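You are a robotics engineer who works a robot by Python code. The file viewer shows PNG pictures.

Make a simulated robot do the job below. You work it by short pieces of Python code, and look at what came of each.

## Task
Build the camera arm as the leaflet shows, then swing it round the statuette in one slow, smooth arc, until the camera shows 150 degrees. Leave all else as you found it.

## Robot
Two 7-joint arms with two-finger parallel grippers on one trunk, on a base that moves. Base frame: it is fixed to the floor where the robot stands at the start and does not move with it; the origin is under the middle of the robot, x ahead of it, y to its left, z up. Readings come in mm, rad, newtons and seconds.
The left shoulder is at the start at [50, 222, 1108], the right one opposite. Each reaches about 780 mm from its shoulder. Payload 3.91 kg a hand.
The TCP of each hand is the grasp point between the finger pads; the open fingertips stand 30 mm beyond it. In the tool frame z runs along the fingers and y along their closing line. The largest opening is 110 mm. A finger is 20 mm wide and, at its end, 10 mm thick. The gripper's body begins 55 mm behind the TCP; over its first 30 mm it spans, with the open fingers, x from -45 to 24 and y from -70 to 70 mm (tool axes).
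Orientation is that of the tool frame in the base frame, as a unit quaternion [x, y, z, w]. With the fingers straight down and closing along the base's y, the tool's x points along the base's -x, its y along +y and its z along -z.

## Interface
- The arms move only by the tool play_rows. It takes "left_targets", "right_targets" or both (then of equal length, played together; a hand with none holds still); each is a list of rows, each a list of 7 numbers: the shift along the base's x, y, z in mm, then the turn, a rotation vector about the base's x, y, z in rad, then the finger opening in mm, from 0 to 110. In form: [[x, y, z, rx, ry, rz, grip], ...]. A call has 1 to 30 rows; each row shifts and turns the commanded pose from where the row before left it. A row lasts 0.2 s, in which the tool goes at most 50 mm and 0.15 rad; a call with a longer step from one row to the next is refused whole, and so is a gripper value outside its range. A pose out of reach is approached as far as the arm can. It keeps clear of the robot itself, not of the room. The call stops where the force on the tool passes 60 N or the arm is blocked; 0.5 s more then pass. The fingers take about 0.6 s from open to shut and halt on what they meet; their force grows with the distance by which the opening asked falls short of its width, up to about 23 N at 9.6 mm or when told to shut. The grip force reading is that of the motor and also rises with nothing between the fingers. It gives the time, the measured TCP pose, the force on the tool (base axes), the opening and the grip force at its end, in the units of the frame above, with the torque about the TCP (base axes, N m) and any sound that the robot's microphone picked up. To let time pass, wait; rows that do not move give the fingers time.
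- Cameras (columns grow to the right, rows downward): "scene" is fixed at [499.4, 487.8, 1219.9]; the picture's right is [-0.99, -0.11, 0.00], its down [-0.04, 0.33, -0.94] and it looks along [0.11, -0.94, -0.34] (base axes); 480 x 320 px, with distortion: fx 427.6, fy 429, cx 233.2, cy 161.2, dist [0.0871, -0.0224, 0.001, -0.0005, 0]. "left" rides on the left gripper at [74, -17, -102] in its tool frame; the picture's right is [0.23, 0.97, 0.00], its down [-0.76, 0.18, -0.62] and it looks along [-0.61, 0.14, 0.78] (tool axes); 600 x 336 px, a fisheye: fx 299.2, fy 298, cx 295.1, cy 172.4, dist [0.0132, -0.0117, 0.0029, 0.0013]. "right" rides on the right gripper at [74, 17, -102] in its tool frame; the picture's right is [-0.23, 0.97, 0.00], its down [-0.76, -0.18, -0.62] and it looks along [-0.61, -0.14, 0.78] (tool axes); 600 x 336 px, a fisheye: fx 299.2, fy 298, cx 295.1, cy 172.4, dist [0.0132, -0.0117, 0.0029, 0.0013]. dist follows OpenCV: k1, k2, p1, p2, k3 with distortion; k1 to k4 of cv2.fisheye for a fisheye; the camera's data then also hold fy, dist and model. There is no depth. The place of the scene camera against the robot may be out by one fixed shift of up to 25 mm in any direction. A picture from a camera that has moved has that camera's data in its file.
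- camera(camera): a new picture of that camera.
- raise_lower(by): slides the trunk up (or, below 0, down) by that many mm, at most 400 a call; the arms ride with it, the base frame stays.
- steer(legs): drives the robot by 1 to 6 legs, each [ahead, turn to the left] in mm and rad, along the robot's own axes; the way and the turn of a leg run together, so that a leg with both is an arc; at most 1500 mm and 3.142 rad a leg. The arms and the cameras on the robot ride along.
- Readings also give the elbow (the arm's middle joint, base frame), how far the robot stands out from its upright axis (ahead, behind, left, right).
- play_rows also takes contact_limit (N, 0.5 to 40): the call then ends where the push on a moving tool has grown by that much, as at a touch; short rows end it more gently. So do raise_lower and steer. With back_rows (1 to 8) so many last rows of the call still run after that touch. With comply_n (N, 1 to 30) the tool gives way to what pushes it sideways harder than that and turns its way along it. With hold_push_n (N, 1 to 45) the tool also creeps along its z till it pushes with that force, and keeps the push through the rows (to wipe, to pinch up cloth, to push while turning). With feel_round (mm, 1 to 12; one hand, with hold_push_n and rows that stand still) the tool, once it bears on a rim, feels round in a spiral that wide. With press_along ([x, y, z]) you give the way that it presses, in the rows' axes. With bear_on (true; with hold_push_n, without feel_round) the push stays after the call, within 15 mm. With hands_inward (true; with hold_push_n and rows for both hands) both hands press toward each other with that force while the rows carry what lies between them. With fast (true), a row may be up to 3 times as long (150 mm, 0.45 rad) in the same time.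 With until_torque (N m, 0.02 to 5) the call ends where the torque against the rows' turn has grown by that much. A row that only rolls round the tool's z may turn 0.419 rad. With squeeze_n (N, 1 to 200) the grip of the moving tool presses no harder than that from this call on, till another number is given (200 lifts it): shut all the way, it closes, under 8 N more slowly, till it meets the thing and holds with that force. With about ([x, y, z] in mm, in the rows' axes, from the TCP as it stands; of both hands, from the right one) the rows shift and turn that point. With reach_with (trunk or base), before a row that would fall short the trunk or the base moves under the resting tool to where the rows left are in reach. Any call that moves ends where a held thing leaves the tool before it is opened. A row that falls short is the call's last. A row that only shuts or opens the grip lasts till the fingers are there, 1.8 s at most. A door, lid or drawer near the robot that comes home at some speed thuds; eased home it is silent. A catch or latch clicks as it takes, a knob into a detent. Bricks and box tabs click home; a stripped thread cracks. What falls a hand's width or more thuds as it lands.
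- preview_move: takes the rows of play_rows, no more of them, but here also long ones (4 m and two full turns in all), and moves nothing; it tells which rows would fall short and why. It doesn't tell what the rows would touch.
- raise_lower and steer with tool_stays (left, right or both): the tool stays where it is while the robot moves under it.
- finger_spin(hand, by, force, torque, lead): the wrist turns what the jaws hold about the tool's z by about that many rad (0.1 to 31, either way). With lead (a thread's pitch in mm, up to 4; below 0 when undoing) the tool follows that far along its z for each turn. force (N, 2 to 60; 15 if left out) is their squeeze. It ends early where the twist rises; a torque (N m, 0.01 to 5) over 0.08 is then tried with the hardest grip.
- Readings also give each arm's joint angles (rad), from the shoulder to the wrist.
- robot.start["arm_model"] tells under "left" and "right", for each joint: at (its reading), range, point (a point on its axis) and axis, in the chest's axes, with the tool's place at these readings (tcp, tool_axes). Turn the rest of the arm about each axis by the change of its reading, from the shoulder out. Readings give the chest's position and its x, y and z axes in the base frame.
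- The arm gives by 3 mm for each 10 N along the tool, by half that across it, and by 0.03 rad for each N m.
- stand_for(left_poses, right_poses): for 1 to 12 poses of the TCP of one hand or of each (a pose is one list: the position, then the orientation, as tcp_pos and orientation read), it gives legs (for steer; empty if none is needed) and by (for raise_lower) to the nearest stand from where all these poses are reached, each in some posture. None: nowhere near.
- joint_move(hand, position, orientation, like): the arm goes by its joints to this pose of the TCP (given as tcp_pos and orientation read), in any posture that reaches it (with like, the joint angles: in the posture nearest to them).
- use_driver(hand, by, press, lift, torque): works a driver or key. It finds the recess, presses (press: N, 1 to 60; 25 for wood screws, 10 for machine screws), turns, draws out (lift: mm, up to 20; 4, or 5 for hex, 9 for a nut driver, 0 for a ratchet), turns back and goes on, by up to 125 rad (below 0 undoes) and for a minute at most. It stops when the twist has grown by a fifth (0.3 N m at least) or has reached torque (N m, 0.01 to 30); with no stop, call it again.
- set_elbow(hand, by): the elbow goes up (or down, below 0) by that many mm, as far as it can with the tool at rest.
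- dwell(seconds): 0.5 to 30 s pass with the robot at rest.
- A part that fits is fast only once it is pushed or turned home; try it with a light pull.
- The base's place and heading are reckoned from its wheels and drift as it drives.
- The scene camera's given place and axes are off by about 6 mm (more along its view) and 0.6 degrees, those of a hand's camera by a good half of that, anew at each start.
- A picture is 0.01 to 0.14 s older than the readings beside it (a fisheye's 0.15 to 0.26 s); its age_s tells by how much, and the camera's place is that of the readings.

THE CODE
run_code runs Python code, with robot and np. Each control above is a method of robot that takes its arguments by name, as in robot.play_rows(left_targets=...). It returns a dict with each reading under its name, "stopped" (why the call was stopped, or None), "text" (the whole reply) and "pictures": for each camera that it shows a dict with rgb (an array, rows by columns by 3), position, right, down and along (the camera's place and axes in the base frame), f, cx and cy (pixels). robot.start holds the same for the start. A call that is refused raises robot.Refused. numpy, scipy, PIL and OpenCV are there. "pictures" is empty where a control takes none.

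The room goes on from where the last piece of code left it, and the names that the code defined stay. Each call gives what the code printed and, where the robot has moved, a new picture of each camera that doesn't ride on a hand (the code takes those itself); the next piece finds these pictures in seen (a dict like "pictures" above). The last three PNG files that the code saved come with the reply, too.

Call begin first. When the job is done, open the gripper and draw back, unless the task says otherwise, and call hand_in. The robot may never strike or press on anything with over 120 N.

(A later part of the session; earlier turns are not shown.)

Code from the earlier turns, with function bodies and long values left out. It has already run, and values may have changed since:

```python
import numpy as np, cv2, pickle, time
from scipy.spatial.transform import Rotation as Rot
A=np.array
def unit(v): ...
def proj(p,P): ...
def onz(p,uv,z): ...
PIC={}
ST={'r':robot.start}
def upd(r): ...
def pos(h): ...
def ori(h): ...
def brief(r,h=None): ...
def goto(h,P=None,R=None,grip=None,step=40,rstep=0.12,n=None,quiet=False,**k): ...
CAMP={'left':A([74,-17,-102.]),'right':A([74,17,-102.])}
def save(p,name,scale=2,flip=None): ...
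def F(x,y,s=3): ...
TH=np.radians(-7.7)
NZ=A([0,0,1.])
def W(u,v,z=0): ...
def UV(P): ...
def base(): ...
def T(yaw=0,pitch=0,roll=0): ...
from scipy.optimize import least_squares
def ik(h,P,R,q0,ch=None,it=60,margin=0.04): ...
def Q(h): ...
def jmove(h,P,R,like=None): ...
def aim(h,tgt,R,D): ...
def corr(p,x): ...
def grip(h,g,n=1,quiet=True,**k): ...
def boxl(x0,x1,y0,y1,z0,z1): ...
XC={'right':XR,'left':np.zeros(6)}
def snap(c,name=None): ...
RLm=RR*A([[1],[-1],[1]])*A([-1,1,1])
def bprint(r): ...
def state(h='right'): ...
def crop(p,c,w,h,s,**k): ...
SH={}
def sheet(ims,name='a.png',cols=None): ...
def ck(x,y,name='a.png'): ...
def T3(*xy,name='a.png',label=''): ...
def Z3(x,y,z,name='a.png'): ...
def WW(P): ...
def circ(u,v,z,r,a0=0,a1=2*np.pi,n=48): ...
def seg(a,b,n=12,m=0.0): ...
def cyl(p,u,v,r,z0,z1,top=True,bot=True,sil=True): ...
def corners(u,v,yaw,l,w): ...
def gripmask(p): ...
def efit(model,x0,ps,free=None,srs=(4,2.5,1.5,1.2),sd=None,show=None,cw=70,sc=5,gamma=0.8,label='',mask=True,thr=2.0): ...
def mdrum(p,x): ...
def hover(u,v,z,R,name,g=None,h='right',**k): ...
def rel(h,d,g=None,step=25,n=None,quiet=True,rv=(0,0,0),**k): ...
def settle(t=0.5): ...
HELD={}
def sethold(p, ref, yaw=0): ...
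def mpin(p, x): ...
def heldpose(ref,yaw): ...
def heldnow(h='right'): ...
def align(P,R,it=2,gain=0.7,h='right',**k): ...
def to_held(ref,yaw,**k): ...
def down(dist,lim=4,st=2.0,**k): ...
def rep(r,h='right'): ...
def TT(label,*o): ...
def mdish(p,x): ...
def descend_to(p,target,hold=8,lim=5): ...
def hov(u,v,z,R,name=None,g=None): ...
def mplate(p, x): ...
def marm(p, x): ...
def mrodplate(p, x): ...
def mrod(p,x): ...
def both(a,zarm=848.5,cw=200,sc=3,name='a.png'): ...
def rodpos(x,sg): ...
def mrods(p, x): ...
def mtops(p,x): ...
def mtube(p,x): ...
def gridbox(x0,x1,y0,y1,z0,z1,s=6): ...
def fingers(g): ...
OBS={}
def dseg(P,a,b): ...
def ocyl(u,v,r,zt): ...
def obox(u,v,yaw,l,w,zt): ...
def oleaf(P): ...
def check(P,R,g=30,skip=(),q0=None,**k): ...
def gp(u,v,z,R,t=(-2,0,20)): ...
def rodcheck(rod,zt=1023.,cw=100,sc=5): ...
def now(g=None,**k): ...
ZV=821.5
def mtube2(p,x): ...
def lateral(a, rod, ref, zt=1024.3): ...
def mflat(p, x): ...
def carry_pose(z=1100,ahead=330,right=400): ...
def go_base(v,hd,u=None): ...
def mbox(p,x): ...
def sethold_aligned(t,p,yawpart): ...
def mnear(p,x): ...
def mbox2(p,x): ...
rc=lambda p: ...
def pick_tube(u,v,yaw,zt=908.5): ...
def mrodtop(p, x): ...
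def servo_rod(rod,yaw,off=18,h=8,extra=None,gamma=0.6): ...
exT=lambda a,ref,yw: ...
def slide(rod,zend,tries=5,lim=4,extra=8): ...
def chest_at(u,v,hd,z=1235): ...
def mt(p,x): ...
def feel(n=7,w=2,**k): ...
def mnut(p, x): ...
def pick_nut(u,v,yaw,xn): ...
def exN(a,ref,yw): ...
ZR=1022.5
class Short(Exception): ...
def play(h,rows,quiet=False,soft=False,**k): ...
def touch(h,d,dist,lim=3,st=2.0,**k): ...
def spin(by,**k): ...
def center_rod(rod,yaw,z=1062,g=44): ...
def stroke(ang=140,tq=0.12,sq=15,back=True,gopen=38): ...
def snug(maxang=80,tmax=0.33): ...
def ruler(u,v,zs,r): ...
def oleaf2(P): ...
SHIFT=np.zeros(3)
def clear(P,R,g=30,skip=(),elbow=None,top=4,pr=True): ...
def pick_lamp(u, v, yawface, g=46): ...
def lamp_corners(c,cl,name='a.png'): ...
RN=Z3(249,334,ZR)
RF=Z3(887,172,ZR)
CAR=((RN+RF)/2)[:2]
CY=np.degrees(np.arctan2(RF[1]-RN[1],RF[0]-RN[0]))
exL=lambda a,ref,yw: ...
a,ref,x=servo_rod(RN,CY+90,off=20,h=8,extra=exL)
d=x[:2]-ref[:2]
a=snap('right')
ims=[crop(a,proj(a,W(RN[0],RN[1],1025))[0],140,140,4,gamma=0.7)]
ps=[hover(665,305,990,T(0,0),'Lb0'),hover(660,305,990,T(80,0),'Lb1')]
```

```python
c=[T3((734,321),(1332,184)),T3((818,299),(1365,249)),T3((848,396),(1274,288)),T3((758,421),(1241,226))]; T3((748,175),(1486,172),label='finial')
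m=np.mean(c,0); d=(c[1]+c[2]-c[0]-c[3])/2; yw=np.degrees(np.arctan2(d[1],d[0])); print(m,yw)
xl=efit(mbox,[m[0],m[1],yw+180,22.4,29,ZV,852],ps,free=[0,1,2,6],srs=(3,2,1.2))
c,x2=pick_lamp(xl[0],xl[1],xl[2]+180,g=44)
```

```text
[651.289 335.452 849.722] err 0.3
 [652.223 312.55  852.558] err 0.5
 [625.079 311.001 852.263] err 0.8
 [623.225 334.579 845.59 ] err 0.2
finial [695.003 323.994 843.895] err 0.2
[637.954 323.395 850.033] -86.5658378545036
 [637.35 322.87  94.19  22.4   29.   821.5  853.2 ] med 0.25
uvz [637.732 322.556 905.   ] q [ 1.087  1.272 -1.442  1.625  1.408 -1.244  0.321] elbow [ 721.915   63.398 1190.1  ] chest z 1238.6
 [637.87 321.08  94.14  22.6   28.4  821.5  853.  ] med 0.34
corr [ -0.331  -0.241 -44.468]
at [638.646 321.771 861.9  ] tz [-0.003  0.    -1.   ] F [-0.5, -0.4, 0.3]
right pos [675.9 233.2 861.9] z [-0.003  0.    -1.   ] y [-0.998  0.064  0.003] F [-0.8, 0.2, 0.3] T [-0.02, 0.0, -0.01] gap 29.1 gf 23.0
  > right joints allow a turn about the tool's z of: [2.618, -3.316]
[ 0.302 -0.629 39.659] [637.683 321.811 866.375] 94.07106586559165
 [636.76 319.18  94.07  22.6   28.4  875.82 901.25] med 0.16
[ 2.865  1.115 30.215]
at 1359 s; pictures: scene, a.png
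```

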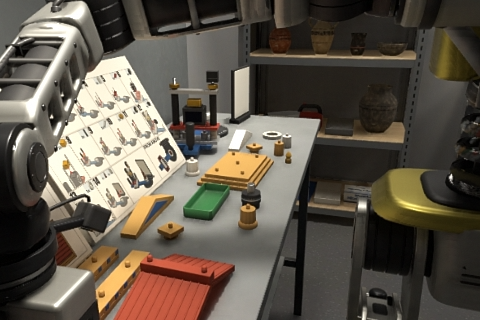

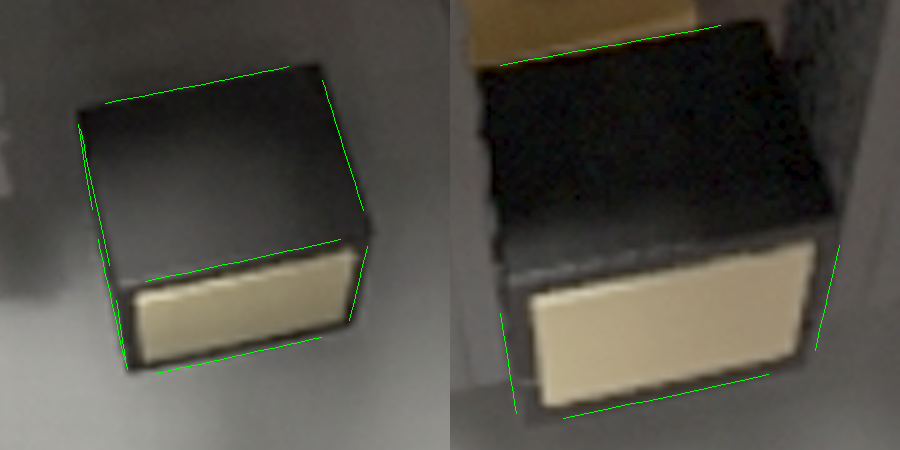

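```python
t=lamp_corners(c,[(521,424),(808,366),(477,70),(769,19),(500,280),(836,215)])
HELD['t']=A([(t[0]+0.3)/2,0,39.6])
rel('right',[0,0,120],step=25); goto('right',carry_pose(1130),T(90,0),quiet=True)
go_base(-670,48,u=247); state()
a=hover(RF[0]-30,RF[1]+35,1125,T(102,0),'E14'); state()
sheet([crop(a,proj(a,W(*CAR,1000))[0],280,140,4,gamma=0.7,lines=mflat(a,[*CAR,CY,131.3,27.2,992.3,52,4.8])[:4])])
```

```text
[637.868 323.606 866.375  22.354  28.95   29.305] [-1.3  0.1  0.4  0.2  2.6 -0.7  0.4  0.  -1.4  0.1 -0.6  0.3 -0. ]
[-1.476 -0.312 39.657]
base uv [ 238.974 -665.885] hd 48.15 None stands [379.0, 293.0, 566.0, 579.0]
uvz [ 764.52  -685.344 1130.8  ] q [ 1.382  1.534 -1.087  2.019  1.696 -1.841  0.525] elbow [ 683.722 -951.268 1238.6  ] chest z 1237.6
uvz [ 868.152 -495.75  1125.   ] q [ 1.504  0.775 -1.155  1.119  1.36  -1.881 -0.639] elbow [ 736.144 -738.93  1232.2  ] chest z 1238.7
at 1370 s; pictures: scene, a.png
```

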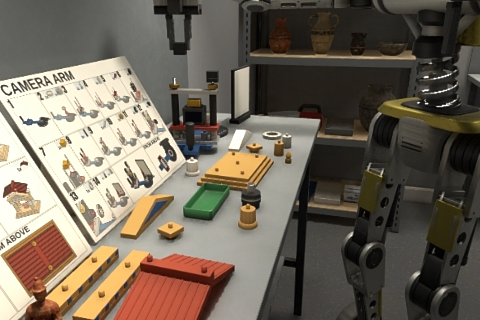

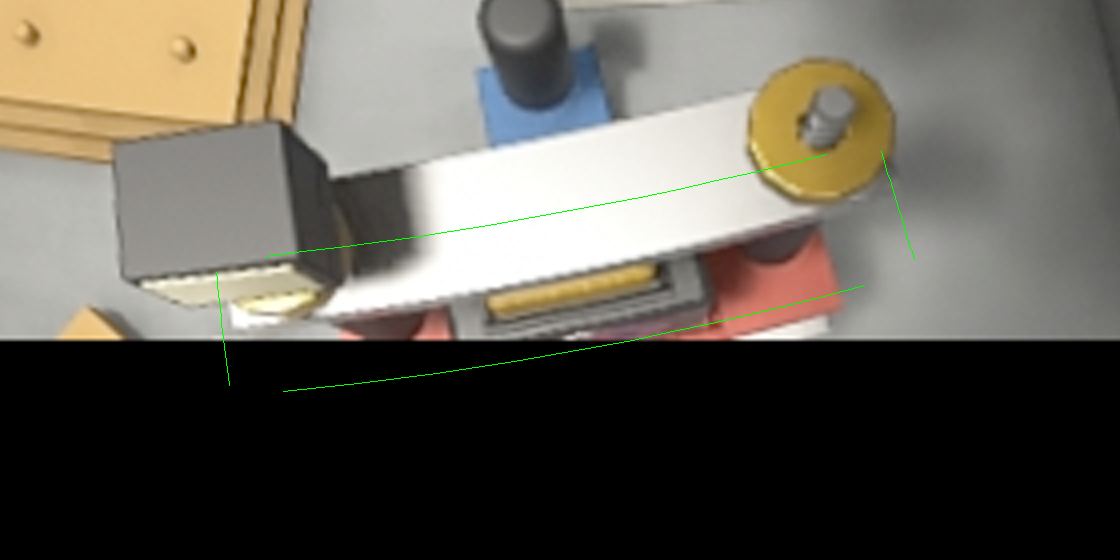

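```python
HELD['t']=A([-1.3,0,39.65])
e1=Z3(336,180,992.3); e2=Z3(750,93,992.3); CY=np.degrees(np.arctan2(e2[1]-e1[1],e2[0]-e1[0])); RF=Z3(836,100,ZR); print(RF,CY)
CAR=RF[:2]-52*A([np.cos(np.radians(CY)),np.sin(np.radians(CY))]); SHIFT[:2]=CAR-[845,-550.5]
goto('right',W(RF[0]-4,RF[1]+20,1110),T(CY+90,0),quiet=True)
a,ref,x=servo_rod(RF,CY+90,off=20,h=8,extra=exL); now()
```

```text
[ 898.288 -512.491 1022.5  ] 13.175222346263322
held [ 895.024 -494.029 1031.254] 103.61493147377185 [-0.001 -0.003]
 [ 898.46 -512.47 1022.5 ] med 0.19
held [ 894.668 -493.955 1030.395] rod [ 898.458 -512.473 1022.5  ] shift [  3.79  -18.518]
uvz [ 895.4 -495.4 1071.1] elbow [ 736. -732. 1213.] [(22.1, 'rodF', 'fingers'), (34.1, 'nutF', 'fingers'), (48.1, 'bar', 'fingers'), (51.1, 'leaflet', 'body')]
at 1374 s; pictures: scene, a.png
```

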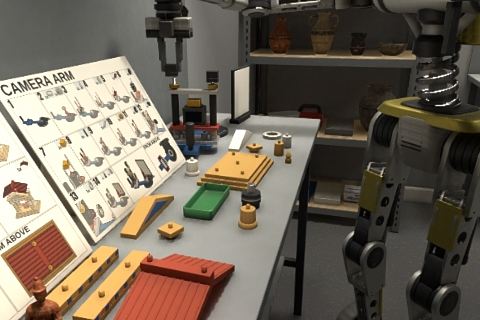

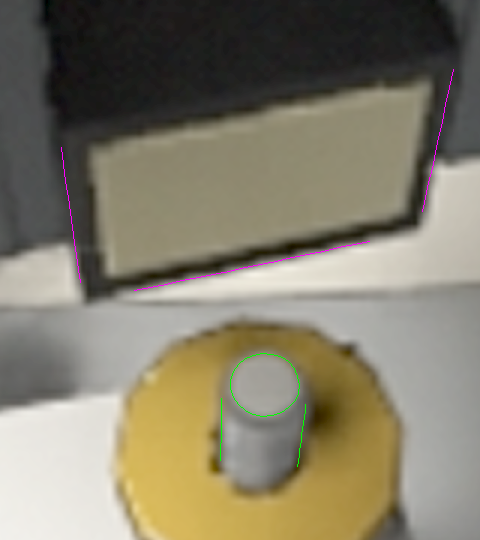

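```python
d=x[:2]-ref[:2]; rel('right',W(d[0],d[1],0),step=6); rep(settle())
r=down(28,3,1.0); rep(settle())
```

```text
held [ 898.426 -511.732 1031.054] 103.6 [-0.001 -0.003] tcp z 1070.7 F [ 0.3 -0.2  0. ] T [-0.01  0.01  0.  ] gap 29.1 
held [ 897.299 -512.912 1012.546] 103.5 [-0.005  0.002] tcp z 1052.2 F [ 0.4 -2.6  1.2] T [-0.15 -0.03  0.09] gap 29.1 STOP
  > heard: snap
  > stopped in row 20 (right hand): the force on the tool changed by as much as was asked
held [ 897.162 -512.735 1012.546] 103.5 [-0.002  0.002] tcp z 1052.2 F [ 0.4 -2.3 -2. ] T [-0.14 -0.06  0.05] gap 29.1
at 1381 s; pictures: scene
```

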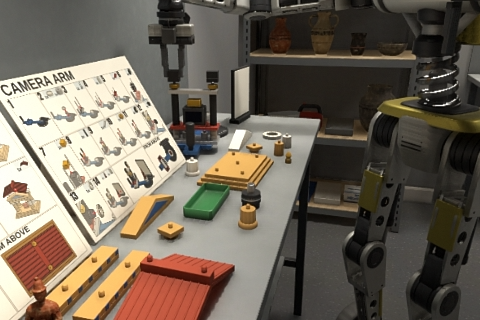

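```python
r=down(6,7,1.0); grip('right',50,3); rel('right',[0,0,60],step=10,contact_limit=4)
OBS['lampF']=ocyl(896.3,-541.3,19,1045)
def AX(rad,lat,z):  # rad: from the carriage toward the pivot; lat: toward the far rod
    c,s=np.cos(np.radians(CY)),np.sin(np.radians(CY)); return A([CAR[0]+rad*s+lat*c,CAR[1]-rad*c+lat*s,z])
goto('right',W(*AX(90,0,1100)),T(CY+90,10),quiet=True,grip=100)
ps=[]
for yaw,pit,D in [(CY+90,30,230),(CY+90,52,200),(CY+60,48,215),(CY+112,48,215)]:
    R=T(yaw,pit); P=aim('right',W(*AX(20,0,925)),R,D); o=check(P,R,100,top=2)
    if o[0][0]>12: goto('right',P,R,quiet=True,step=25); settle(); ps.append(snap('right'))
now(); sheet([crop(p,proj(p,W(*AX(20,0,925)))[0],110,110,4,gamma=0.6) for p in ps])
```

```text
held [ 896.454 -510.885 1013.542] 103.9 [-0.001  0.007] tcp z 1053.2 F [ 0.2 -2.  -0.5] T [-0.12 -0.02  0.06] gap 29.1 STOP
  > stopped in row 6 (right hand): the force on the tool changed by as much as was asked
ik 0.1 [ 0.92  1.4  -1.01  1.53  1.9  -1.16 -0.96] elbow [ 698. -926. 1201.] [(43.3, 'lampF', 'fingers'), (47.7, 'lampN', 'fingers')]
ik 0.1 [ 0.68  1.4  -1.02  1.37  2.49 -0.92 -1.52] elbow [ 692. -933. 1187.] [(35.0, 'lampF', 'fingers'), (39.1, 'cam', 'fingers')]
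ik 0.2 [ 0.2   1.71 -0.75  1.94  1.93 -0.19 -0.5 ] elbow [ 669. -967. 1261.] [(21.4, 'bar', 'fingers'), (22.0, 'lampN', 'fingers')]
ik 0.0 [ 0.94  1.11 -0.97  0.87  2.19 -1.53 -1.73] elbow [ 719. -855. 1154.] [(-0.8, 'wall', 'wrist'), (25.9, 'lampF', 'fingers')]
uvz [ 824.  -616.   976.7] elbow [ 670. -971. 1250.] [(21.3, 'bar', 'fingers'), (21.9, 'lampN', 'fingers'), (26.9, 'nutN', 'fingers'), (31.1, 'tubeN', 'fingers')]
at 1394 s; pictures: scene, a.png
```

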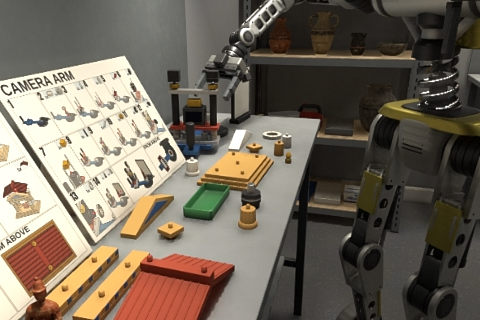

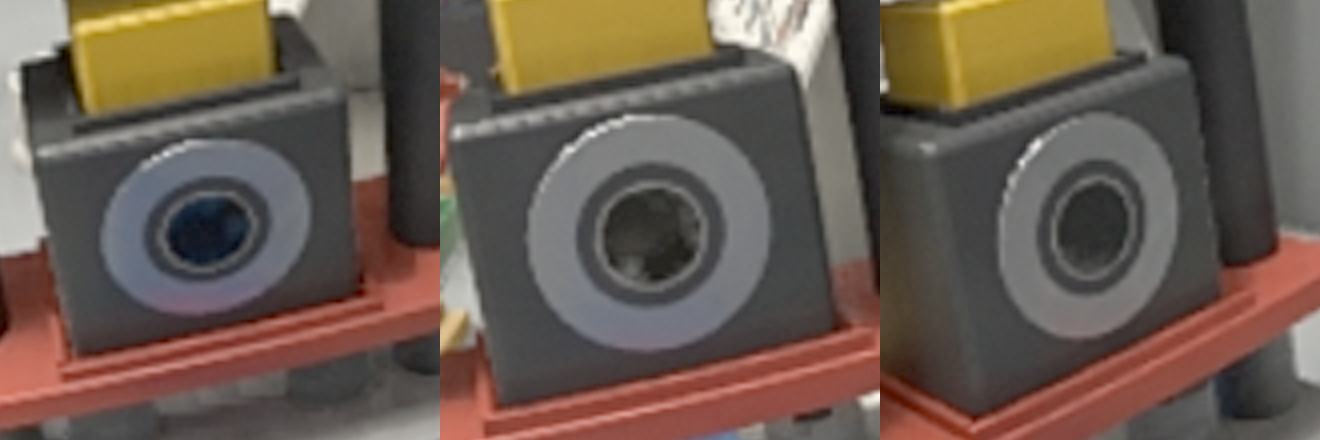

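```python
t=T3((208,229),(651,235),(1091,229),label='mount'); print(AX(20,0,922))
def circ3(C,n,r,a0=0,a1=2*np.pi,k=40,ref=(0,0,1)):
    n=unit(n); e1=A(ref,float)-n*(n@A(ref,float)); e1=unit(e1); e2=np.cross(n,e1); t=np.linspace(a0,a1,k)
    return WW(A(C,float)+r*np.outer(np.cos(t),e1)+r*np.outer(np.sin(t),e2))
def mmount(p,x): # u v z yaw r1 r2 r3
    n=[np.sin(np.radians(x[3])),-np.cos(np.radians(x[3])),0]; return [circ3(x[:3],n,r) for r in x[4:7]]
sh=[]; xm=efit(mmount,[*t,CY,20.5,12.5,8.3],ps,free=[0,1,2,4,5,6],srs=(2,1.5,1.2),show=sh,cw=75,sc=4,gamma=0.6)
MS=ps
N0,N1,K0=PIC['N0'],PIC['N1'],PIC['K0']
SH['b.png']=([crop(p,proj(p,W(598,-218,845))[0],110,110,6) for p in (N0,N1)],660,660,2)
t=T3((488,328),(811,122),name='b.png',label='peg top')
def mlens(p,x): # u v ztop rpeg zsh rsh zring rring rfront
    return cyl(p,x[0],x[1],x[3],x[4],x[2]-1.5,top=False)+cyl(p,x[0],x[1],x[5],x[4]-8,x[4],bot=False,sil=False)[:1]+[circ(x[0],x[1],x[2],x[3]-1.2,n=20)]+cyl(p,x[0],x[1],x[8],ZV,ZV+8,top=False,sil=False)[:1 if p is N1 else 0]
xL=efit(mlens,[t[0],t[1],t[2],8,t[2]-18,19,0,0,17],[N0,N1],free=[0,1,2,3,4,5,8],srs=(4,3,2,1.2),show=sh,cw=75,sc=4,gamma=0.6); sheet(sh)
```

```text
mount [ 850.61  -543.779  922.74 ] err 1.2
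[ 852.215 -543.817  922.   ]
 [ 850.49 -543.27  921.82   13.18   20.23   12.26    7.97] med 0.21
peg top [ 605.289 -238.922  871.43 ] err 0.0
 [ 605.58 -238.7   870.91    7.83  853.74   18.75    0.      0.     17.16] med 0.15
at 1394 s; pictures: a.png
```

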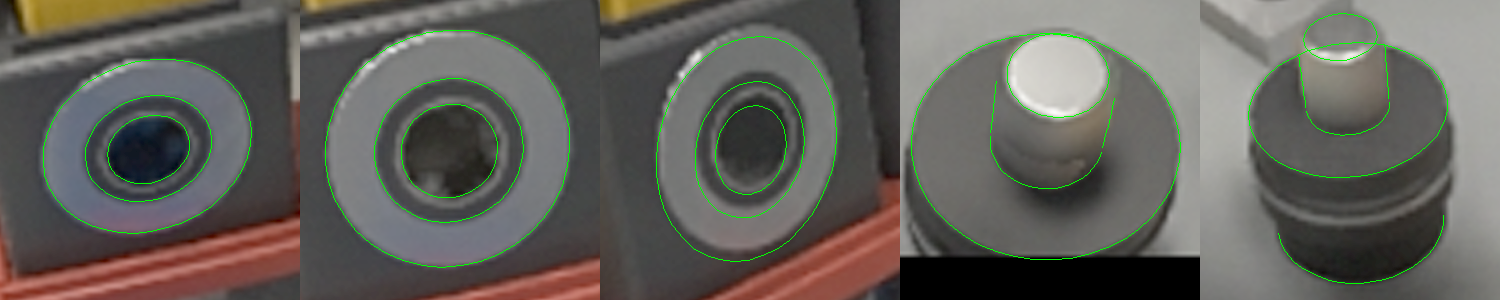

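```python
rel('right',W(-10,-40,100),step=25); goto('right',W(760,-700,1130),T(60,10),quiet=True); goto('right',carry_pose(1130,330,330),T(40,0),quiet=True); state()
b=base(); go_base(UV([b[0],b[1],0])[1],24); state('left')
goto('left',W(520,-300,1100),T(70,0),quiet=True); goto('left',W(590,-240,1020),T(114,0),quiet=True); state('left')
settle(); l1=snap('left','lg110'); grip('left',36,3); settle(); l2=snap('left','lg36')
def intoolL(p,x): return corr(dict(p,position=CAMP['left'].copy(),right=RLm[:,0],down=RLm[:,1],along=RLm[:,2]),x)
ims=[]
for p in (l1,l2):
    q=intoolL(p,np.zeros(6)); gg=p['gap']/2
    for s in (1,-1): ims.append(crop(q,proj(q,[0,s*(gg+4),24])[0],56,56,7,lines=boxl(-9.3,9.3,s*(gg+0.9),s*(gg+10),20,29.4)[1:2],gamma=0.6))
sheet(ims); save(l2,'b.png',2)
```

```text
uvz [ 705.103 -640.703 1131.7  ] q [-0.073  2.332  0.019  2.166  2.21  -1.119  0.63 ] elbow [ 625.579 -891.419 1437.2  ] chest z 1232.6
base uv [ 244.816 -665.801] hd 23.97 None stands [374.0, 293.0, 565.0, 511.0]
uvz [ 384.723 -323.57  1147.6  ] q [ 1.281  1.223 -0.768  2.416 -1.222  1.984 -1.932] elbow [ 191.325 -146.284 1213.   ] chest z 1232.6
uvz [ 590.825 -240.304 1020.5  ] q [ 1.335  0.812 -1.307  1.566 -1.73   1.667 -0.843] elbow [ 308.762 -172.99  1185.1  ] chest z 1232.7
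at 1406 s; pictures: scene, a.png, b.png
```

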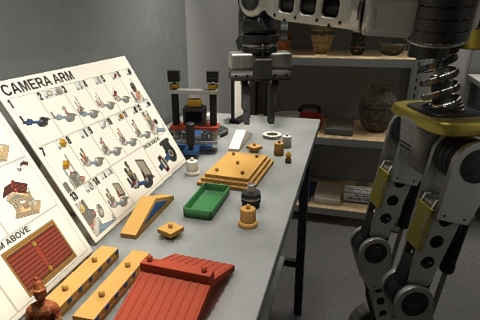

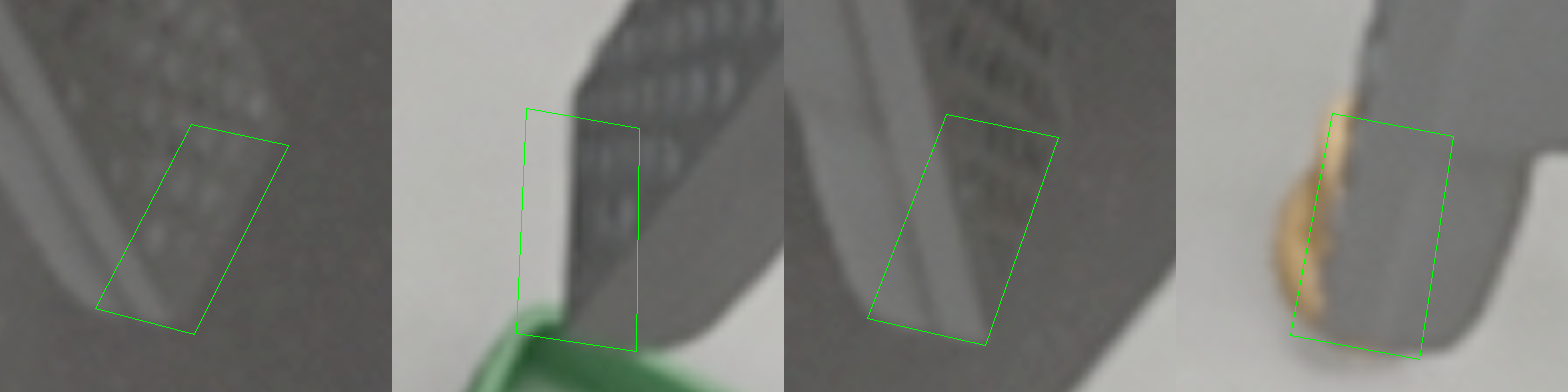

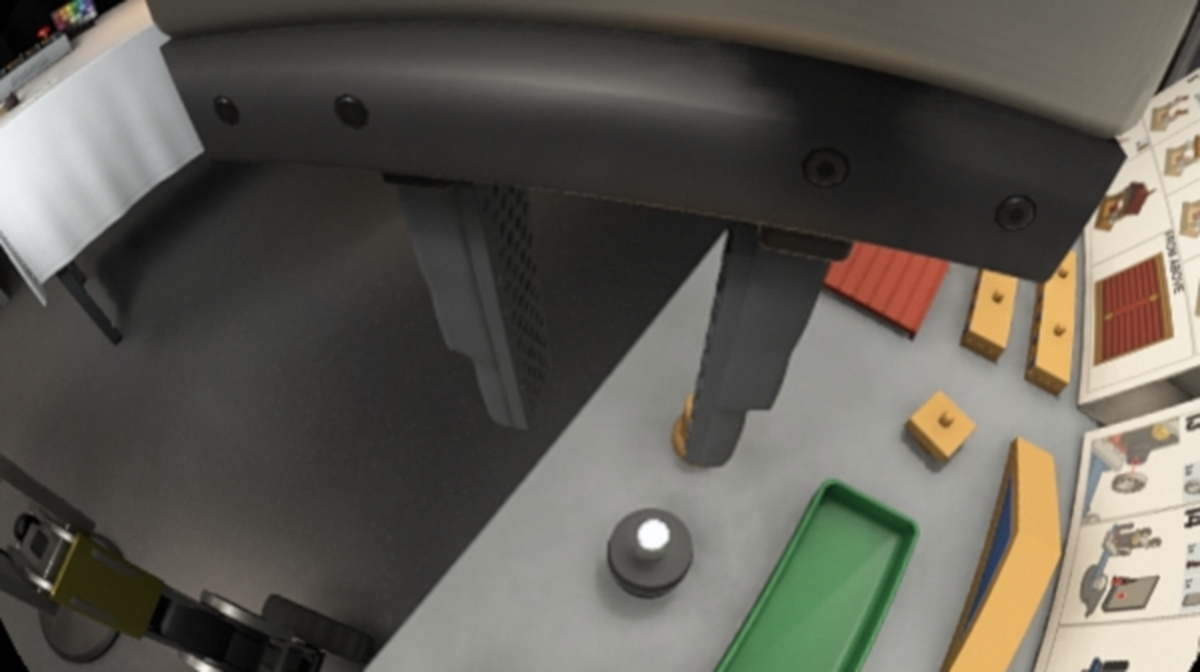

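```python
FOL=[(ck(178,328)[1],1,55),(ck(566,335)[1],1,-55),(ck(572,95)[1],-1,-55),(ck(990,342)[1],1,18),(ck(1322,333)[1],1,-18)]
f=lambda z: np.r_[np.concatenate([proj(intoolL(l1,np.r_[z,0,0,0]),[sx*9.3,y+np.sign(y)*0.9,29.4])[0]-uv for uv,sx,y in FOL]),z/10]
s=least_squares(f,[0,0,0]); print(s.x,s.fun.round(1)); XC['left']=np.r_[s.x,0,0,0]
t=UV(onz(corr(l2,XC['left']),F(653,534,2),871)); print(t)
ls=[hover(t[0],t[1],945,T(114,0),'ll0',h='left'),hover(t[0],t[1],945,T(200,0),'ll1',h='left')]; state('left')
def mpeg(p,x): return [circ(x[0],x[1],x[2],6.6,n=24),circ(x[0],x[1],x[2]-17.2,18.8)]
sh=[]; xg=efit(mpeg,[t[0],t[1],871],ls,free=[0,1],srs=(6,4,2,1.2),show=sh,cw=90,sc=5,gamma=0.6); sheet(sh)
for p in ls: efit(mpeg,xg,[p],free=[0,1],srs=(3,2,1.2))
```

```text
[ 1.171 -1.528  6.242] [-0.3  0.5 -0.   0.1 -0.2 -0.9  0.1  0.3  0.3 -0.1  0.1 -0.2  0.6]
[ 597.055 -221.12   871.   ]
uvz [ 597.302 -219.549  944.8  ] q [ 1.168  0.775 -1.276  1.433 -1.854  1.538  0.56 ] elbow [ 312.502 -179.75  1149.9  ] chest z 1234.4
 [ 598.69 -222.01  871.  ] med 0.29
 [ 598.76 -222.08  871.  ] med 0.13
 [ 598.03 -221.2   871.  ] med 0.2
at 1411 s; pictures: scene, a.png
```

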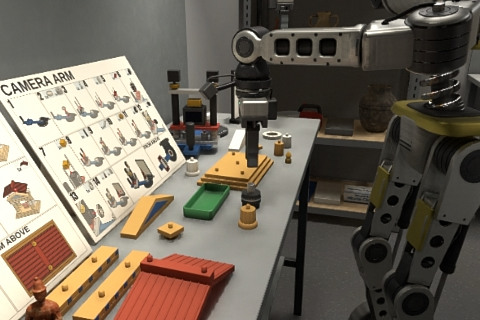

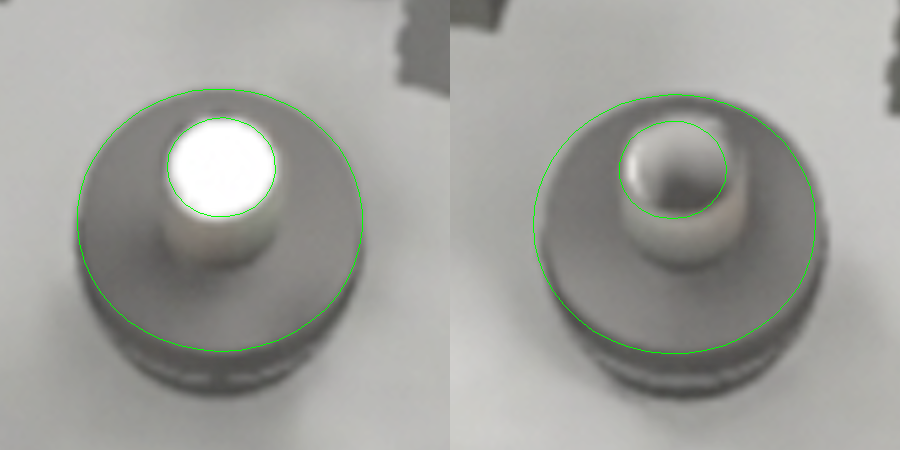

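```python
align(W(598.4,-221.6,915),T(114,0),h='left'); r=rel('left',[0,0,884.5-pos('left')[2]],step=4,contact_limit=4,quiet=False)
r=grip('left',0,4,quiet=False); settle(); pl,Rl=pos('left'),ori('left')
LH={'t':Rl.inv().apply(W(598.4,-221.6,853.7)-pl),'ax':Rl.inv().apply([0,0,1.])}; print(LH)
rel('left',[0,0,200],step=25); brief(ST['r'],'left')
b=base(); hd=np.degrees(b[2]-TH); fw=A([np.cos(b[2]),np.sin(b[2]),0]); lf=A([-fw[1],fw[0],0]); B0=A([b[0],b[1],0])
HO=B0+390*fw+40*lf+1090*NZ; RL=T(hd+90,-90); RRt=T(hd+90,55)
q,e,pts=ik('left',HO+30*lf,RL,Q('left')); print('left',q,e,UV(pts[3]))
q,e,pts=ik('right',HO-30*lf,RRt,[1.2,1.2,-1.2,2.0,1.5,-1.0,0]); print('right',q,e,UV(pts[3])); state()
```

```text
left pos [ 564.8 -300.2  883.5] z [ 0.003  0.    -1.   ] y [-0.96  -0.28  -0.003] F [-0.1, -0.6, 0.5] T [0.03, 0.01, 0.02] gap 35.9 gf 0.0
  > left joints allow a turn about the tool's z of: [1.92, -4.014]
left pos [ 564.7 -300.2  883.5] z [ 0.003  0.    -1.   ] y [-0.96  -0.28  -0.003] F [0.0, 0.1, 0.5] T [-0.03, 0.0, 0.01] gap 14.8 gf 23.0
  > left joints allow a turn about the tool's z of: [1.92, -4.014]
{'t': array([-0.804,  1.297, 29.796]), 'ax': array([ 0.   , -0.003, -1.   ])}
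left pos [ 563.3 -300.9 1083.7] z [ 0.003  0.    -1.   ] y [-0.96  -0.28  -0.003] F [0.0, 0.1, 0.1] T [0.0, -0.03, 0.02] gap 14.8 gf 22.7
  > left joints allow a turn about the tool's z of: [2.094, -3.84]
left [ 0.548  0.874 -0.762  1.903 -0.675  0.836 -1.426] 0.0012726356452710294 [ 217.484 -194.995 1069.974]
right [ 1.178  0.714 -1.227  1.991  1.727 -0.872 -0.482] 0.0026432213438745823 [ 654.813 -924.857 1149.715]
uvz [ 676.121 -835.341 1130.6  ] q [-0.077  2.327  0.017  2.166  2.204 -1.115  0.628] elbow [  499.681 -1032.762  1436.9  ] chest z 1234.4
at 1421 s; pictures: scene
```

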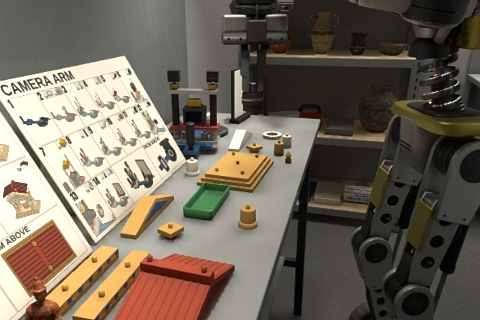

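```python
P0=W(660,-780,1140); R0_=T(70,0)
q,e,pts=ik('right',P0,R0_,[1.3,1.1,-1.1,2.0,1.6,-1.8,0.1]); print(q,e)
jmove('right',P0,R0_,q)
align(HO+30*lf,RL,h='left'); state('left')
def lens_in_left():
    R=ori('left'); return pos('left')+R.apply(LH['t']*[1,0,1]),R.apply(LH['ax'])   # shoulder centre, peg direction
Sh,ax=lens_in_left(); print(UV(Sh),UV(ax))
GP=A([0,0,23.5]); G=Sh-ax*15
goto('right',G-RRt.apply(GP)-lf*120+NZ*40,RRt,quiet=True,grip=62); state()
ps=[]
for d in (RRt.apply([0,0,-75]),RRt.apply([0,0,-45])):
    align(G-RRt.apply(GP)+d,RRt); settle(); ps.append(snap('right'))
def mlens3(p,x,ax=None): # shoulder centre u v z ; front face, ring, shoulder
    a=UV(AXL); C=A(x[:3]); return [circ3(C-a*32.2,a,17.1),circ3(C-a*17,a,20.0,-2.2,2.2)]
AXL=ax
sheet([crop(p,proj(p,G)[0],130,130,5,gamma=0.6,lines=mlens3(p,UV(Sh))) for p in ps]); state()
```

```text
[ 1.409  1.18  -1.017  2.186  1.761 -1.935  0.219] 0.0006979411517020914
right pos [ 548.7 -862.4 1141. ] z [-0.002  0.003 -1.   ] y [-0.887  0.461  0.003] F [-0.1, 0.3, 0.6] T [0.01, 0.01, 0.01] gap 100.0 gf 0.0
[ 1.421  1.178 -1.012  2.18   1.773 -1.944  0.216]
uvz [ 571.916 -443.773 1090.6  ] q [ 0.567  0.888 -0.775  1.918 -0.668  0.82  -1.414] elbow [ 215.051 -194.137 1069.7  ] chest z 1228.6
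[ 584.044 -470.983 1089.61 ] [-0.405  0.914  0.007]
uvz [ 646.799 -611.754 1142.8  ] q [ 1.063  1.016 -0.874  2.016  2.035 -1.152 -0.712] elbow [  618.085 -1013.625  1160.6  ] chest z 1230.3
uvz [ 614.618 -537.193 1128.   ] q [ 1.105  0.787 -0.984  2.028  1.808 -1.056 -0.504] elbow [ 644.586 -949.9   1144.5  ] chest z 1230.3
at 1439 s; pictures: scene, a.png
```

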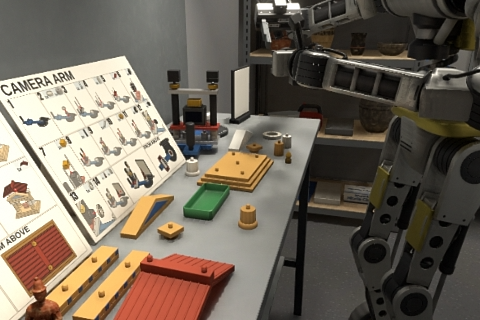

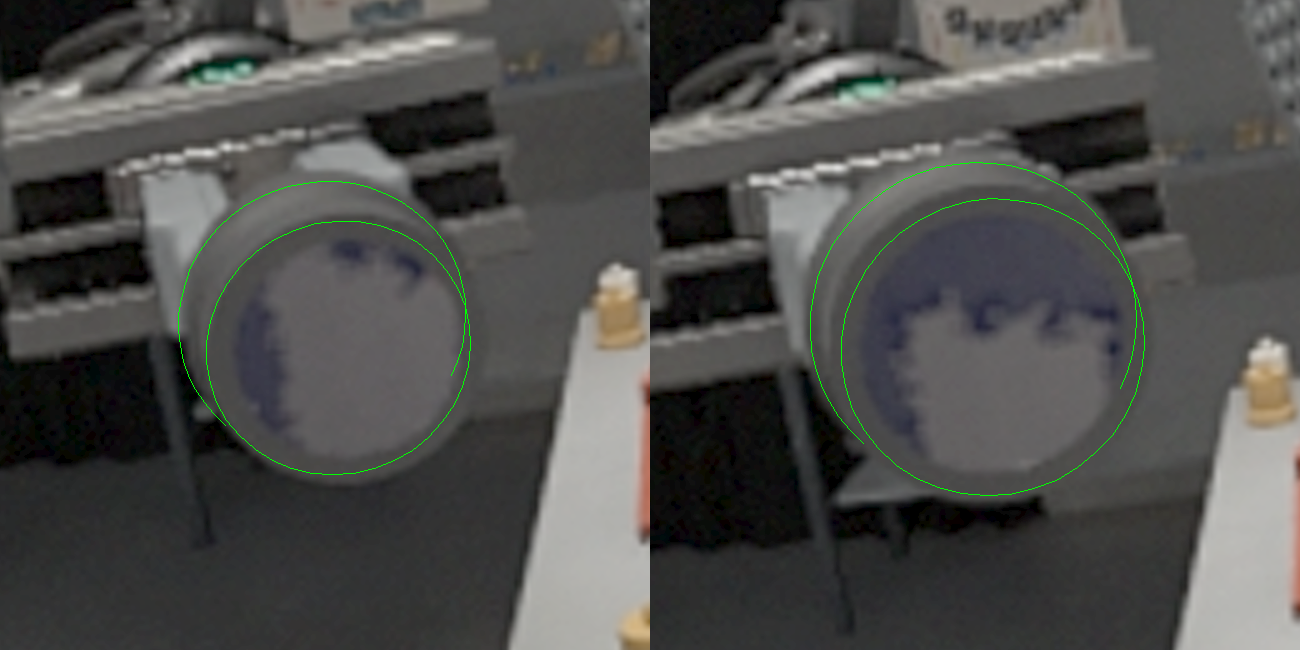

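```python
def mface(p,x): # shoulder centre u v z, r glass, r front
    a=UV(AXL); C=A(x[:3]); return [circ3(C-a*32.2,a,x[3]),circ3(C-a*32.2,a,x[4],1.6,4.7,24)]
sh=[]; xf=efit(mface,[*UV(Sh),15,18],[ps[1]],free=[0,2,3,4],srs=(3,2,1.2),show=sh,cw=100,sc=5,gamma=0.6)
G=W(*xf[:3])-ax*15; d=G-RRt.apply(GP)-ps[1]['tcp']; print(UV(d))
r=rel('right',d,step=4,contact_limit=4,quiet=False)
r=grip('right',0,4,quiet=False); brief(r,'left'); settle(); b=snap('right'); Sh2,ax2=lens_in_left()
grip('left',40,3); settle(); c=snap('right'); r=rel('left',lf*80,step=10,quiet=False); settle(); d_=snap('right')
AXL=ax2
for p in (b,d_): xf=efit(mface,xf,[p],free=[0,2,3,4],srs=(3,2,1.2),show=sh,cw=100,sc=5,gamma=0.6,mask=False); print(p['R'].inv().apply(W(*xf[:3])-p['tcp']))
sheet(sh); print(b['R'].inv().apply(ax2), b['R'].inv().apply(Sh2-b['tcp']))
```

```text
[ 583.86 -470.98 1090.17   14.8    18.51] med 0.11
[-15.144  36.355 -25.921]
right pos [ 527.2 -576.1 1102.3] z [-0.232  0.788 -0.57 ] y [-0.959 -0.284 -0.002] F [0.8, -0.1, 0.0] T [0.03, -0.04, 0.03] gap 62.0 gf 0.0
  > right joints allow a turn about the tool's z of: [3.491, -2.443]
right pos [ 526.8 -575.9 1102.1] z [-0.236  0.787 -0.571] y [-0.958 -0.286  0.002] F [-2.9, -0.1, 0.0] T [0.01, 0.01, 0.07] gap 38.1 gf 23.2
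  > right joints allow a turn about the tool's z of: [3.491, -2.443]
left pos [ 507.7 -515.4 1091.3] z [ 0.287 -0.958 -0.004] y [-0.958 -0.287  0.001] F [2.3, -0.2, -0.2] T [0.02, 0.05, 0.11] gap 14.8 gf 22.6
  > right joints allow a turn about the tool's z of: [3.491, -2.443]
left pos [ 484.4 -439.5 1090.8] z [ 0.282 -0.959 -0.007] y [-0.959 -0.282 -0.   ] F [0.5, 0.5, 0.4] T [0.0, 0.0, 0.0] gap 39.6 gf 0.1
  > left joints allow a turn about the tool's z of: [1.92, -5.061]
 [ 585.01 -470.98 1091.44   14.64   18.21] med 0.17
[-8.399 -0.275 32.717]
 [ 585.39 -470.98 1090.61   14.77   18.4 ] med 0.18
[-8.821 -0.334 33.326]
[-0.574  0.002  0.819] [-8.245 -0.397 34.416]
at 1448 s; pictures: scene, a.png
```

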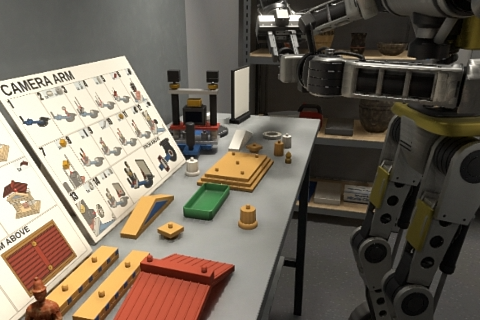

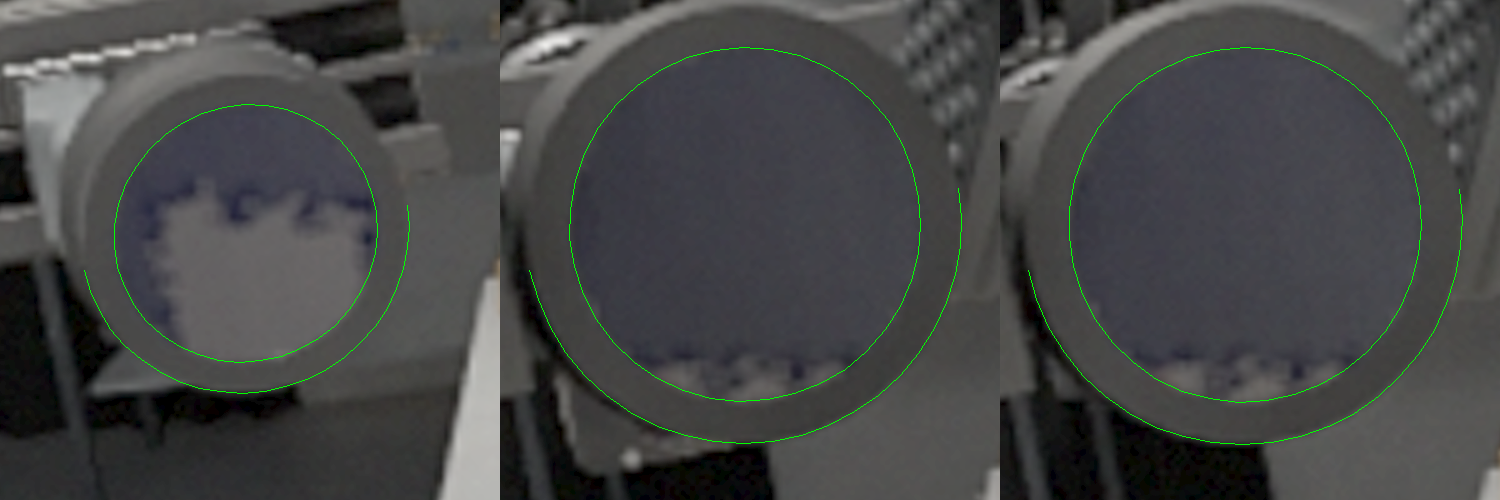

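```python
axt=unit(A([-0.574,0.002,0.819])); yv=unit(np.cross(A([-0.819,0,-0.574]),axt)); zv=np.cross(axt,yv)
HELD['t']=A([-8.6,-0.3,33.5]); HELD['R']=Rot.from_matrix(np.stack([axt,yv,zv],1)); print(heldnow())
goto('left',B0+300*fw+230*lf+1130*NZ,T(hd+45,-20),quiet=True,grip=110); goto('left',B0+290*fw+250*lf+1130*NZ,T(hd,0),quiet=True)
goto('right',carry_pose(1140,360,300),T(100,30),quiet=True); state()
b=base(); go_base(UV([b[0],b[1],0])[1],46); state(); now()
P,R=heldpose(AX(90,0,1075),CY+90); check(P,R,38); 
P,R=heldpose(AX(75,0,960),CY+90); check(P,R,38); P,R=heldpose(AX(45,0,922),CY+90); check(P,R,38,top=6); P,R=heldpose(AX(21,0,922),CY+90); check(P,R,38,top=6)
```

```text
(array([ 586.909, -470.238, 1090.014]), np.float64(114.24956508486065), array([ 0.002, -0.002]))
uvz [ 696.031 -792.285 1138.5  ] q [ 1.082  1.484 -0.812  2.032  2.023 -1.454 -0.756] elbow [  536.492 -1102.761  1230.7  ] chest z 1234.7
base uv [ 245.528 -665.1  ] hd 46.15 None stands [415.0, 293.0, 561.0, 580.0]
uvz [ 707.383 -612.039 1139.6  ] q [ 1.08   1.487 -0.81   2.039  2.021 -1.445 -0.757] elbow [ 679.33  -959.834 1226.5  ] chest z 1234.7
uvz [ 707.4 -612.  1139.6] elbow [ 679. -960. 1226.] [(94.3, 'lampN', 'fingers'), (120.4, 'rodN', 'fingers'), (126.1, 'nutN', 'fingers'), (134.6, 'bar', 'fingers')]
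ik 0.0 [ 0.9   1.49 -0.97  1.4   2.47 -1.15 -1.36] elbow [ 677. -963. 1219.] [(69.9, 'wall', 'wrist'), (77.8, 'screen', 'cam'), (80.5, 'lampF', 'fingers'), (83.8, 'lampN', 'fingers')]
ik 0.0 [ 0.78  1.36 -1.13  1.28  2.58 -0.99 -1.62] elbow [ 688. -939. 1183.] [(46.2, 'screen', 'cam'), (56.4, 'cam', 'fingers'), (59.0, 'lampF', 'fingers'), (62.5, 'lampN', 'fingers')]
ik 0.0 [ 0.74  1.24 -1.11  1.23  2.54 -0.93 -1.64] elbow [ 694. -918. 1157.] [(22.9, 'dish', 'cam'), (25.0, 'cam', 'fingers'), (27.9, 'screen', 'forearm'), (31.2, 'lampF', 'fingers'), (31.9, 'red', 'fingers'), (32.9, 'bar', 'fingers')]
ik 0.0 [ 0.73  1.2  -1.07  1.25  2.46 -0.9  -1.56] elbow [ 695. -908. 1149.] [(1.1, 'cam', 'fingers'), (8.9, 'bar', 'fingers'), (9.0, 'batt', 'fingers'), (12.0, 'lampF', 'fingers'), (12.7, 'red', 'fingers'), (14.1, 'lampN', 'fingers')]
at 1457 s; pictures: scene
```

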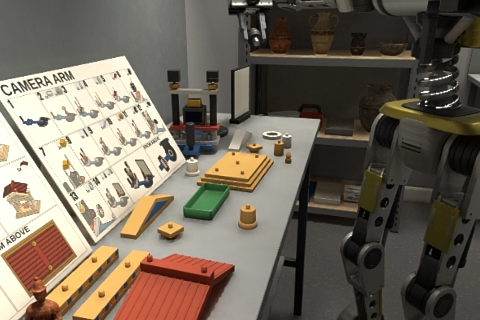

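```python
P,R=heldpose(AX(90,0,1085),CY+90); goto('right',P,R,quiet=True,step=30); now()
P,R=heldpose(AX(75,0,985),CY+90); align(P,R,step=20); settle(); now(); a=snap('right')
sheet([crop(a,proj(a,W(*AX(20,0,935)))[0],170,130,5,gamma=0.6,lines=mmount(a,xm))])
```

```text
uvz [ 877.8 -643.7 1096.8] elbow [ 674. -964. 1219.] [(68.0, 'wall', 'wrist'), (85.1, 'lampF', 'fingers'), (87.1, 'screen', 'cam'), (89.1, 'lampN', 'fingers')]
uvz [ 871.3 -628.6  998.4] elbow [ 684. -949. 1185.] [(46.4, 'screen', 'cam'), (58.6, 'lampF', 'fingers'), (62.0, 'lampN', 'fingers'), (62.3, 'bar', 'fingers')]
at 1462 s; pictures: scene, a.png
```

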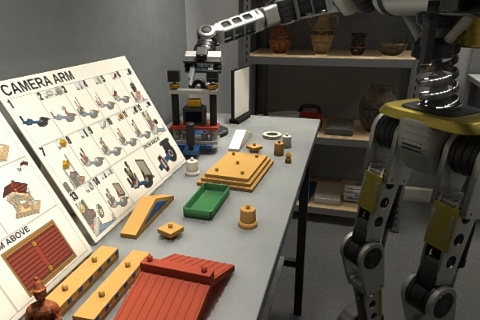

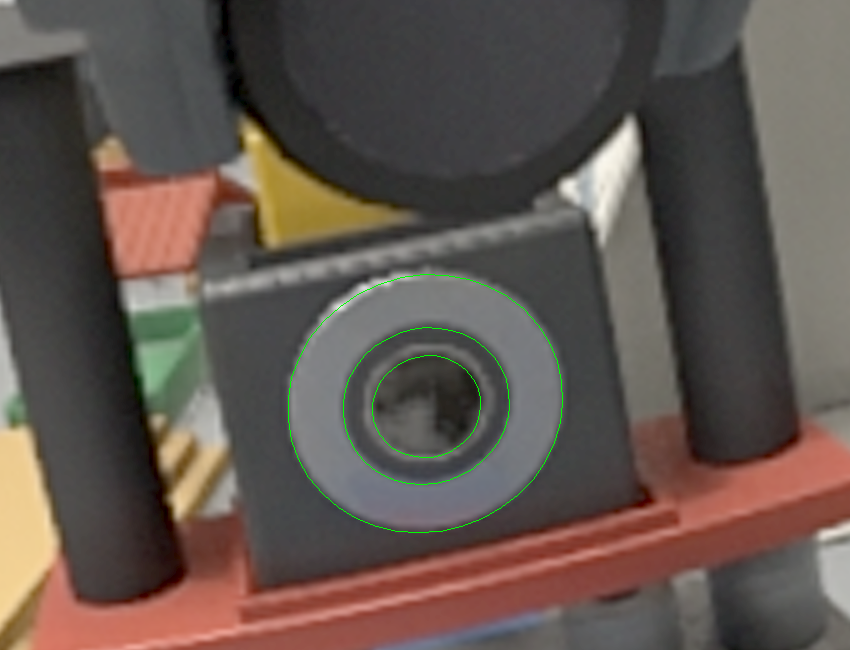

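```python
e1=Z3(242,619,895); e2=Z3(680,522,895); print('rim yaw',np.degrees(np.arctan2(e2[1]-e1[1],e2[0]-e1[0])))
x1=efit(mmount,xm,[a],free=[0,2],srs=(2,1.5,1.2)); M=(A(x1[:3])+A(xm[:3]))/2; M[2]=(M[2]+921.5)/2
def mfront(p,x): # mount centre u v z, yaw: front face edges of the body and tubes
    c,s=np.cos(np.radians(x[3])),np.sin(np.radians(x[3])); Pq=lambda lat,z,r=0:[x[0]+lat*c+r*s,x[1]+lat*s-r*c,x[2]+z]
    out=[]
    for sg in (1,-1):
        q=Pq(52*sg,0,-20.3); out+=cyl(p,q[0],q[1],9.95,x[2]-26.3,x[2]+25,top=False)
    out.append(seg(Pq(-60,-26.3,4.7),Pq(60,-26.3,4.7),30)); out.append(seg(Pq(-60,-34.3,4.7),Pq(60,-34.3,4.7),30))
    return out
xa_=efit(mfront,[*M,CY],[a],free=[0,2],srs=(3,2,1.2)); OFF=xa_[:3]-A(x1[:3]); print(M,OFF)
nin=A([-np.sin(np.radians(CY)),np.cos(np.radians(CY)),0])
r=upd(robot.set_elbow(hand='right',by=30))
to_held(M-nin*40+[0,0,20],CY+90,step=15); now(top=3); to_held(M-nin*25,CY+90,step=8); settle(); now(top=3)
b=snap('right'); ref,yw=both(b); sh=[]
xb_=efit(mfront,xa_,[b],free=[0,2],srs=(3,2,1.2),show=sh,cw=260,sc=3,gamma=0.6); sheet(sh)
Mb=xb_[:3]-OFF; d=Mb-ref; d=d-nin*(d@nin); print('ref',ref,yw,'mount',Mb,'shift',d)
```

```text
rim yaw 12.311209460397961
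 [ 850.6  -543.27  922.45   13.18   20.23   12.26    7.97] med 0.09
 [ 851.2  -543.27  921.3    13.18] med 0.26
[ 850.547 -543.27   921.816] [ 0.598  0.    -1.15 ]
held [ 859.225 -581.818  941.793] 103.32027055352579 [-0.003  0.003]
uvz [ 866.3 -613.4  954.1] elbow [ 696. -923. 1193.] [(38.6, 'cam', 'fingers'), (44.1, 'lampF', 'fingers'), (44.8, 'dish', 'cam')]
held [ 856.235 -568.166  920.154] 103.21286056548453 [-0.003  0.001]
uvz [ 863.2 -599.6  932.9] elbow [ 698. -915. 1172.] [(21.9, 'dish', 'cam'), (24.6, 'cam', 'fingers'), (30.5, 'screen', 'forearm')]
 [ 851.96 -543.27  922.39   13.18] med 0.18
ref [ 856.534 -568.783  921.868] 103.11653153297105 mount [ 851.357 -543.27   923.544] shift [0.754 0.177 1.676]
at 1471 s; pictures: scene, a.png
```

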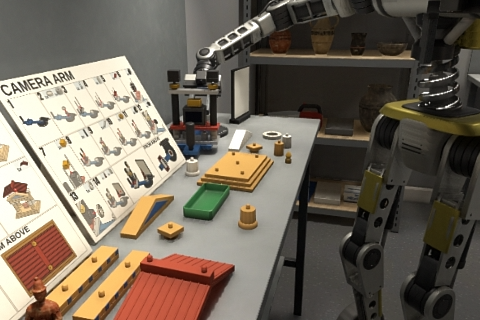

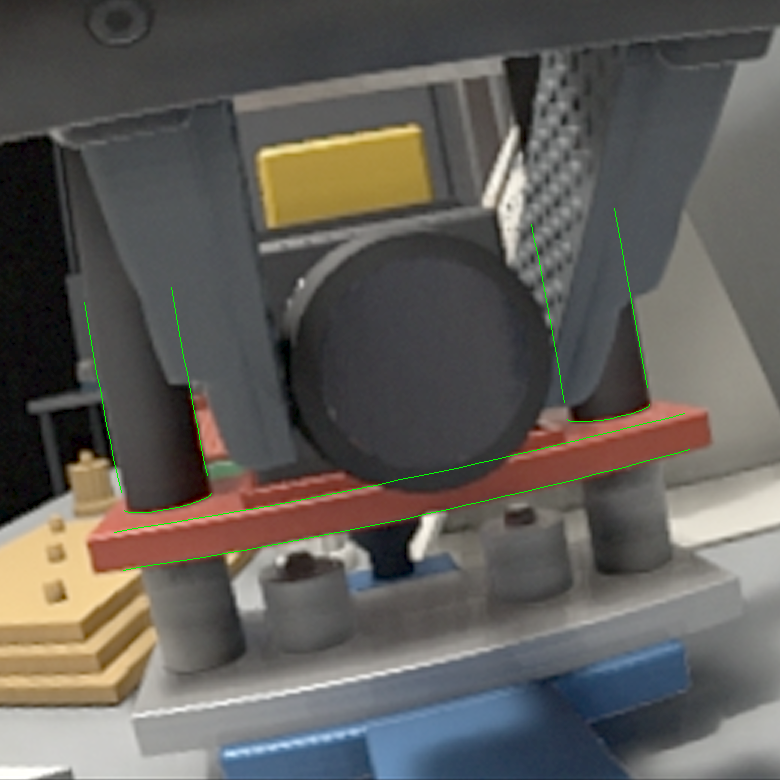

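```python
rel('right',W(0.7,0.17,1.0)); NIN=W(*nin)
def depth(): h=heldnow()[0]; print('gap to mount',round((M-h)@nin,1),'side',round((h-M)@A([nin[1],-nin[0],0]),1),'z',round(h[2]-M[2],1))
r=touch('right',NIN,28,3,1.0); depth()
```

```text
held [ 850.368 -539.696  922.054] 103.2 [-0.003  0.001] tcp z 934.3 F [ 0.2 -0.8 -0.4] T [0.02 0.   0.01] gap 38.0 
gap to mount -3.5 side 0.6 z 0.2
at 1477 s; pictures: scene
```

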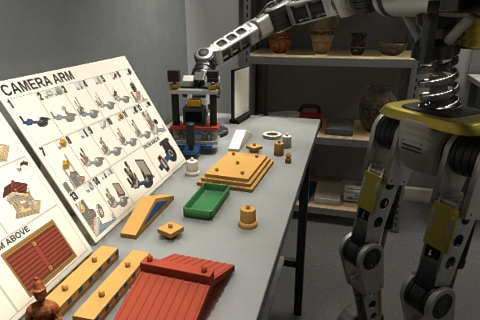

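```python
r=touch('right',NIN,10,4,0.7); depth(); rep(settle())
b=snap('right'); sheet([crop(b,proj(b,W(*M))[0],260,200,3,gamma=0.6,lines=mfront(b,xb_))])
```

```text
held [ 850.127 -540.406  921.515] 103.1 [-0.003 -0.001] tcp z 933.7 F [-0.1 -1.1 -0.6] T [-0.05 -0.03 -0.02] gap 38.0 STOP
  > stopped in row 7 (right hand): the force on the tool changed by as much as was asked
gap to mount -2.9 side 0.2 z -0.3
held [ 850.065 -540.443  921.454] 103.2 [-0.003  0.001] tcp z 933.7 F [-0.2 -0.5 -1.3] T [-0.01 -0.01 -0.02] gap 38.0
at 1480 s; pictures: scene, a.png
```

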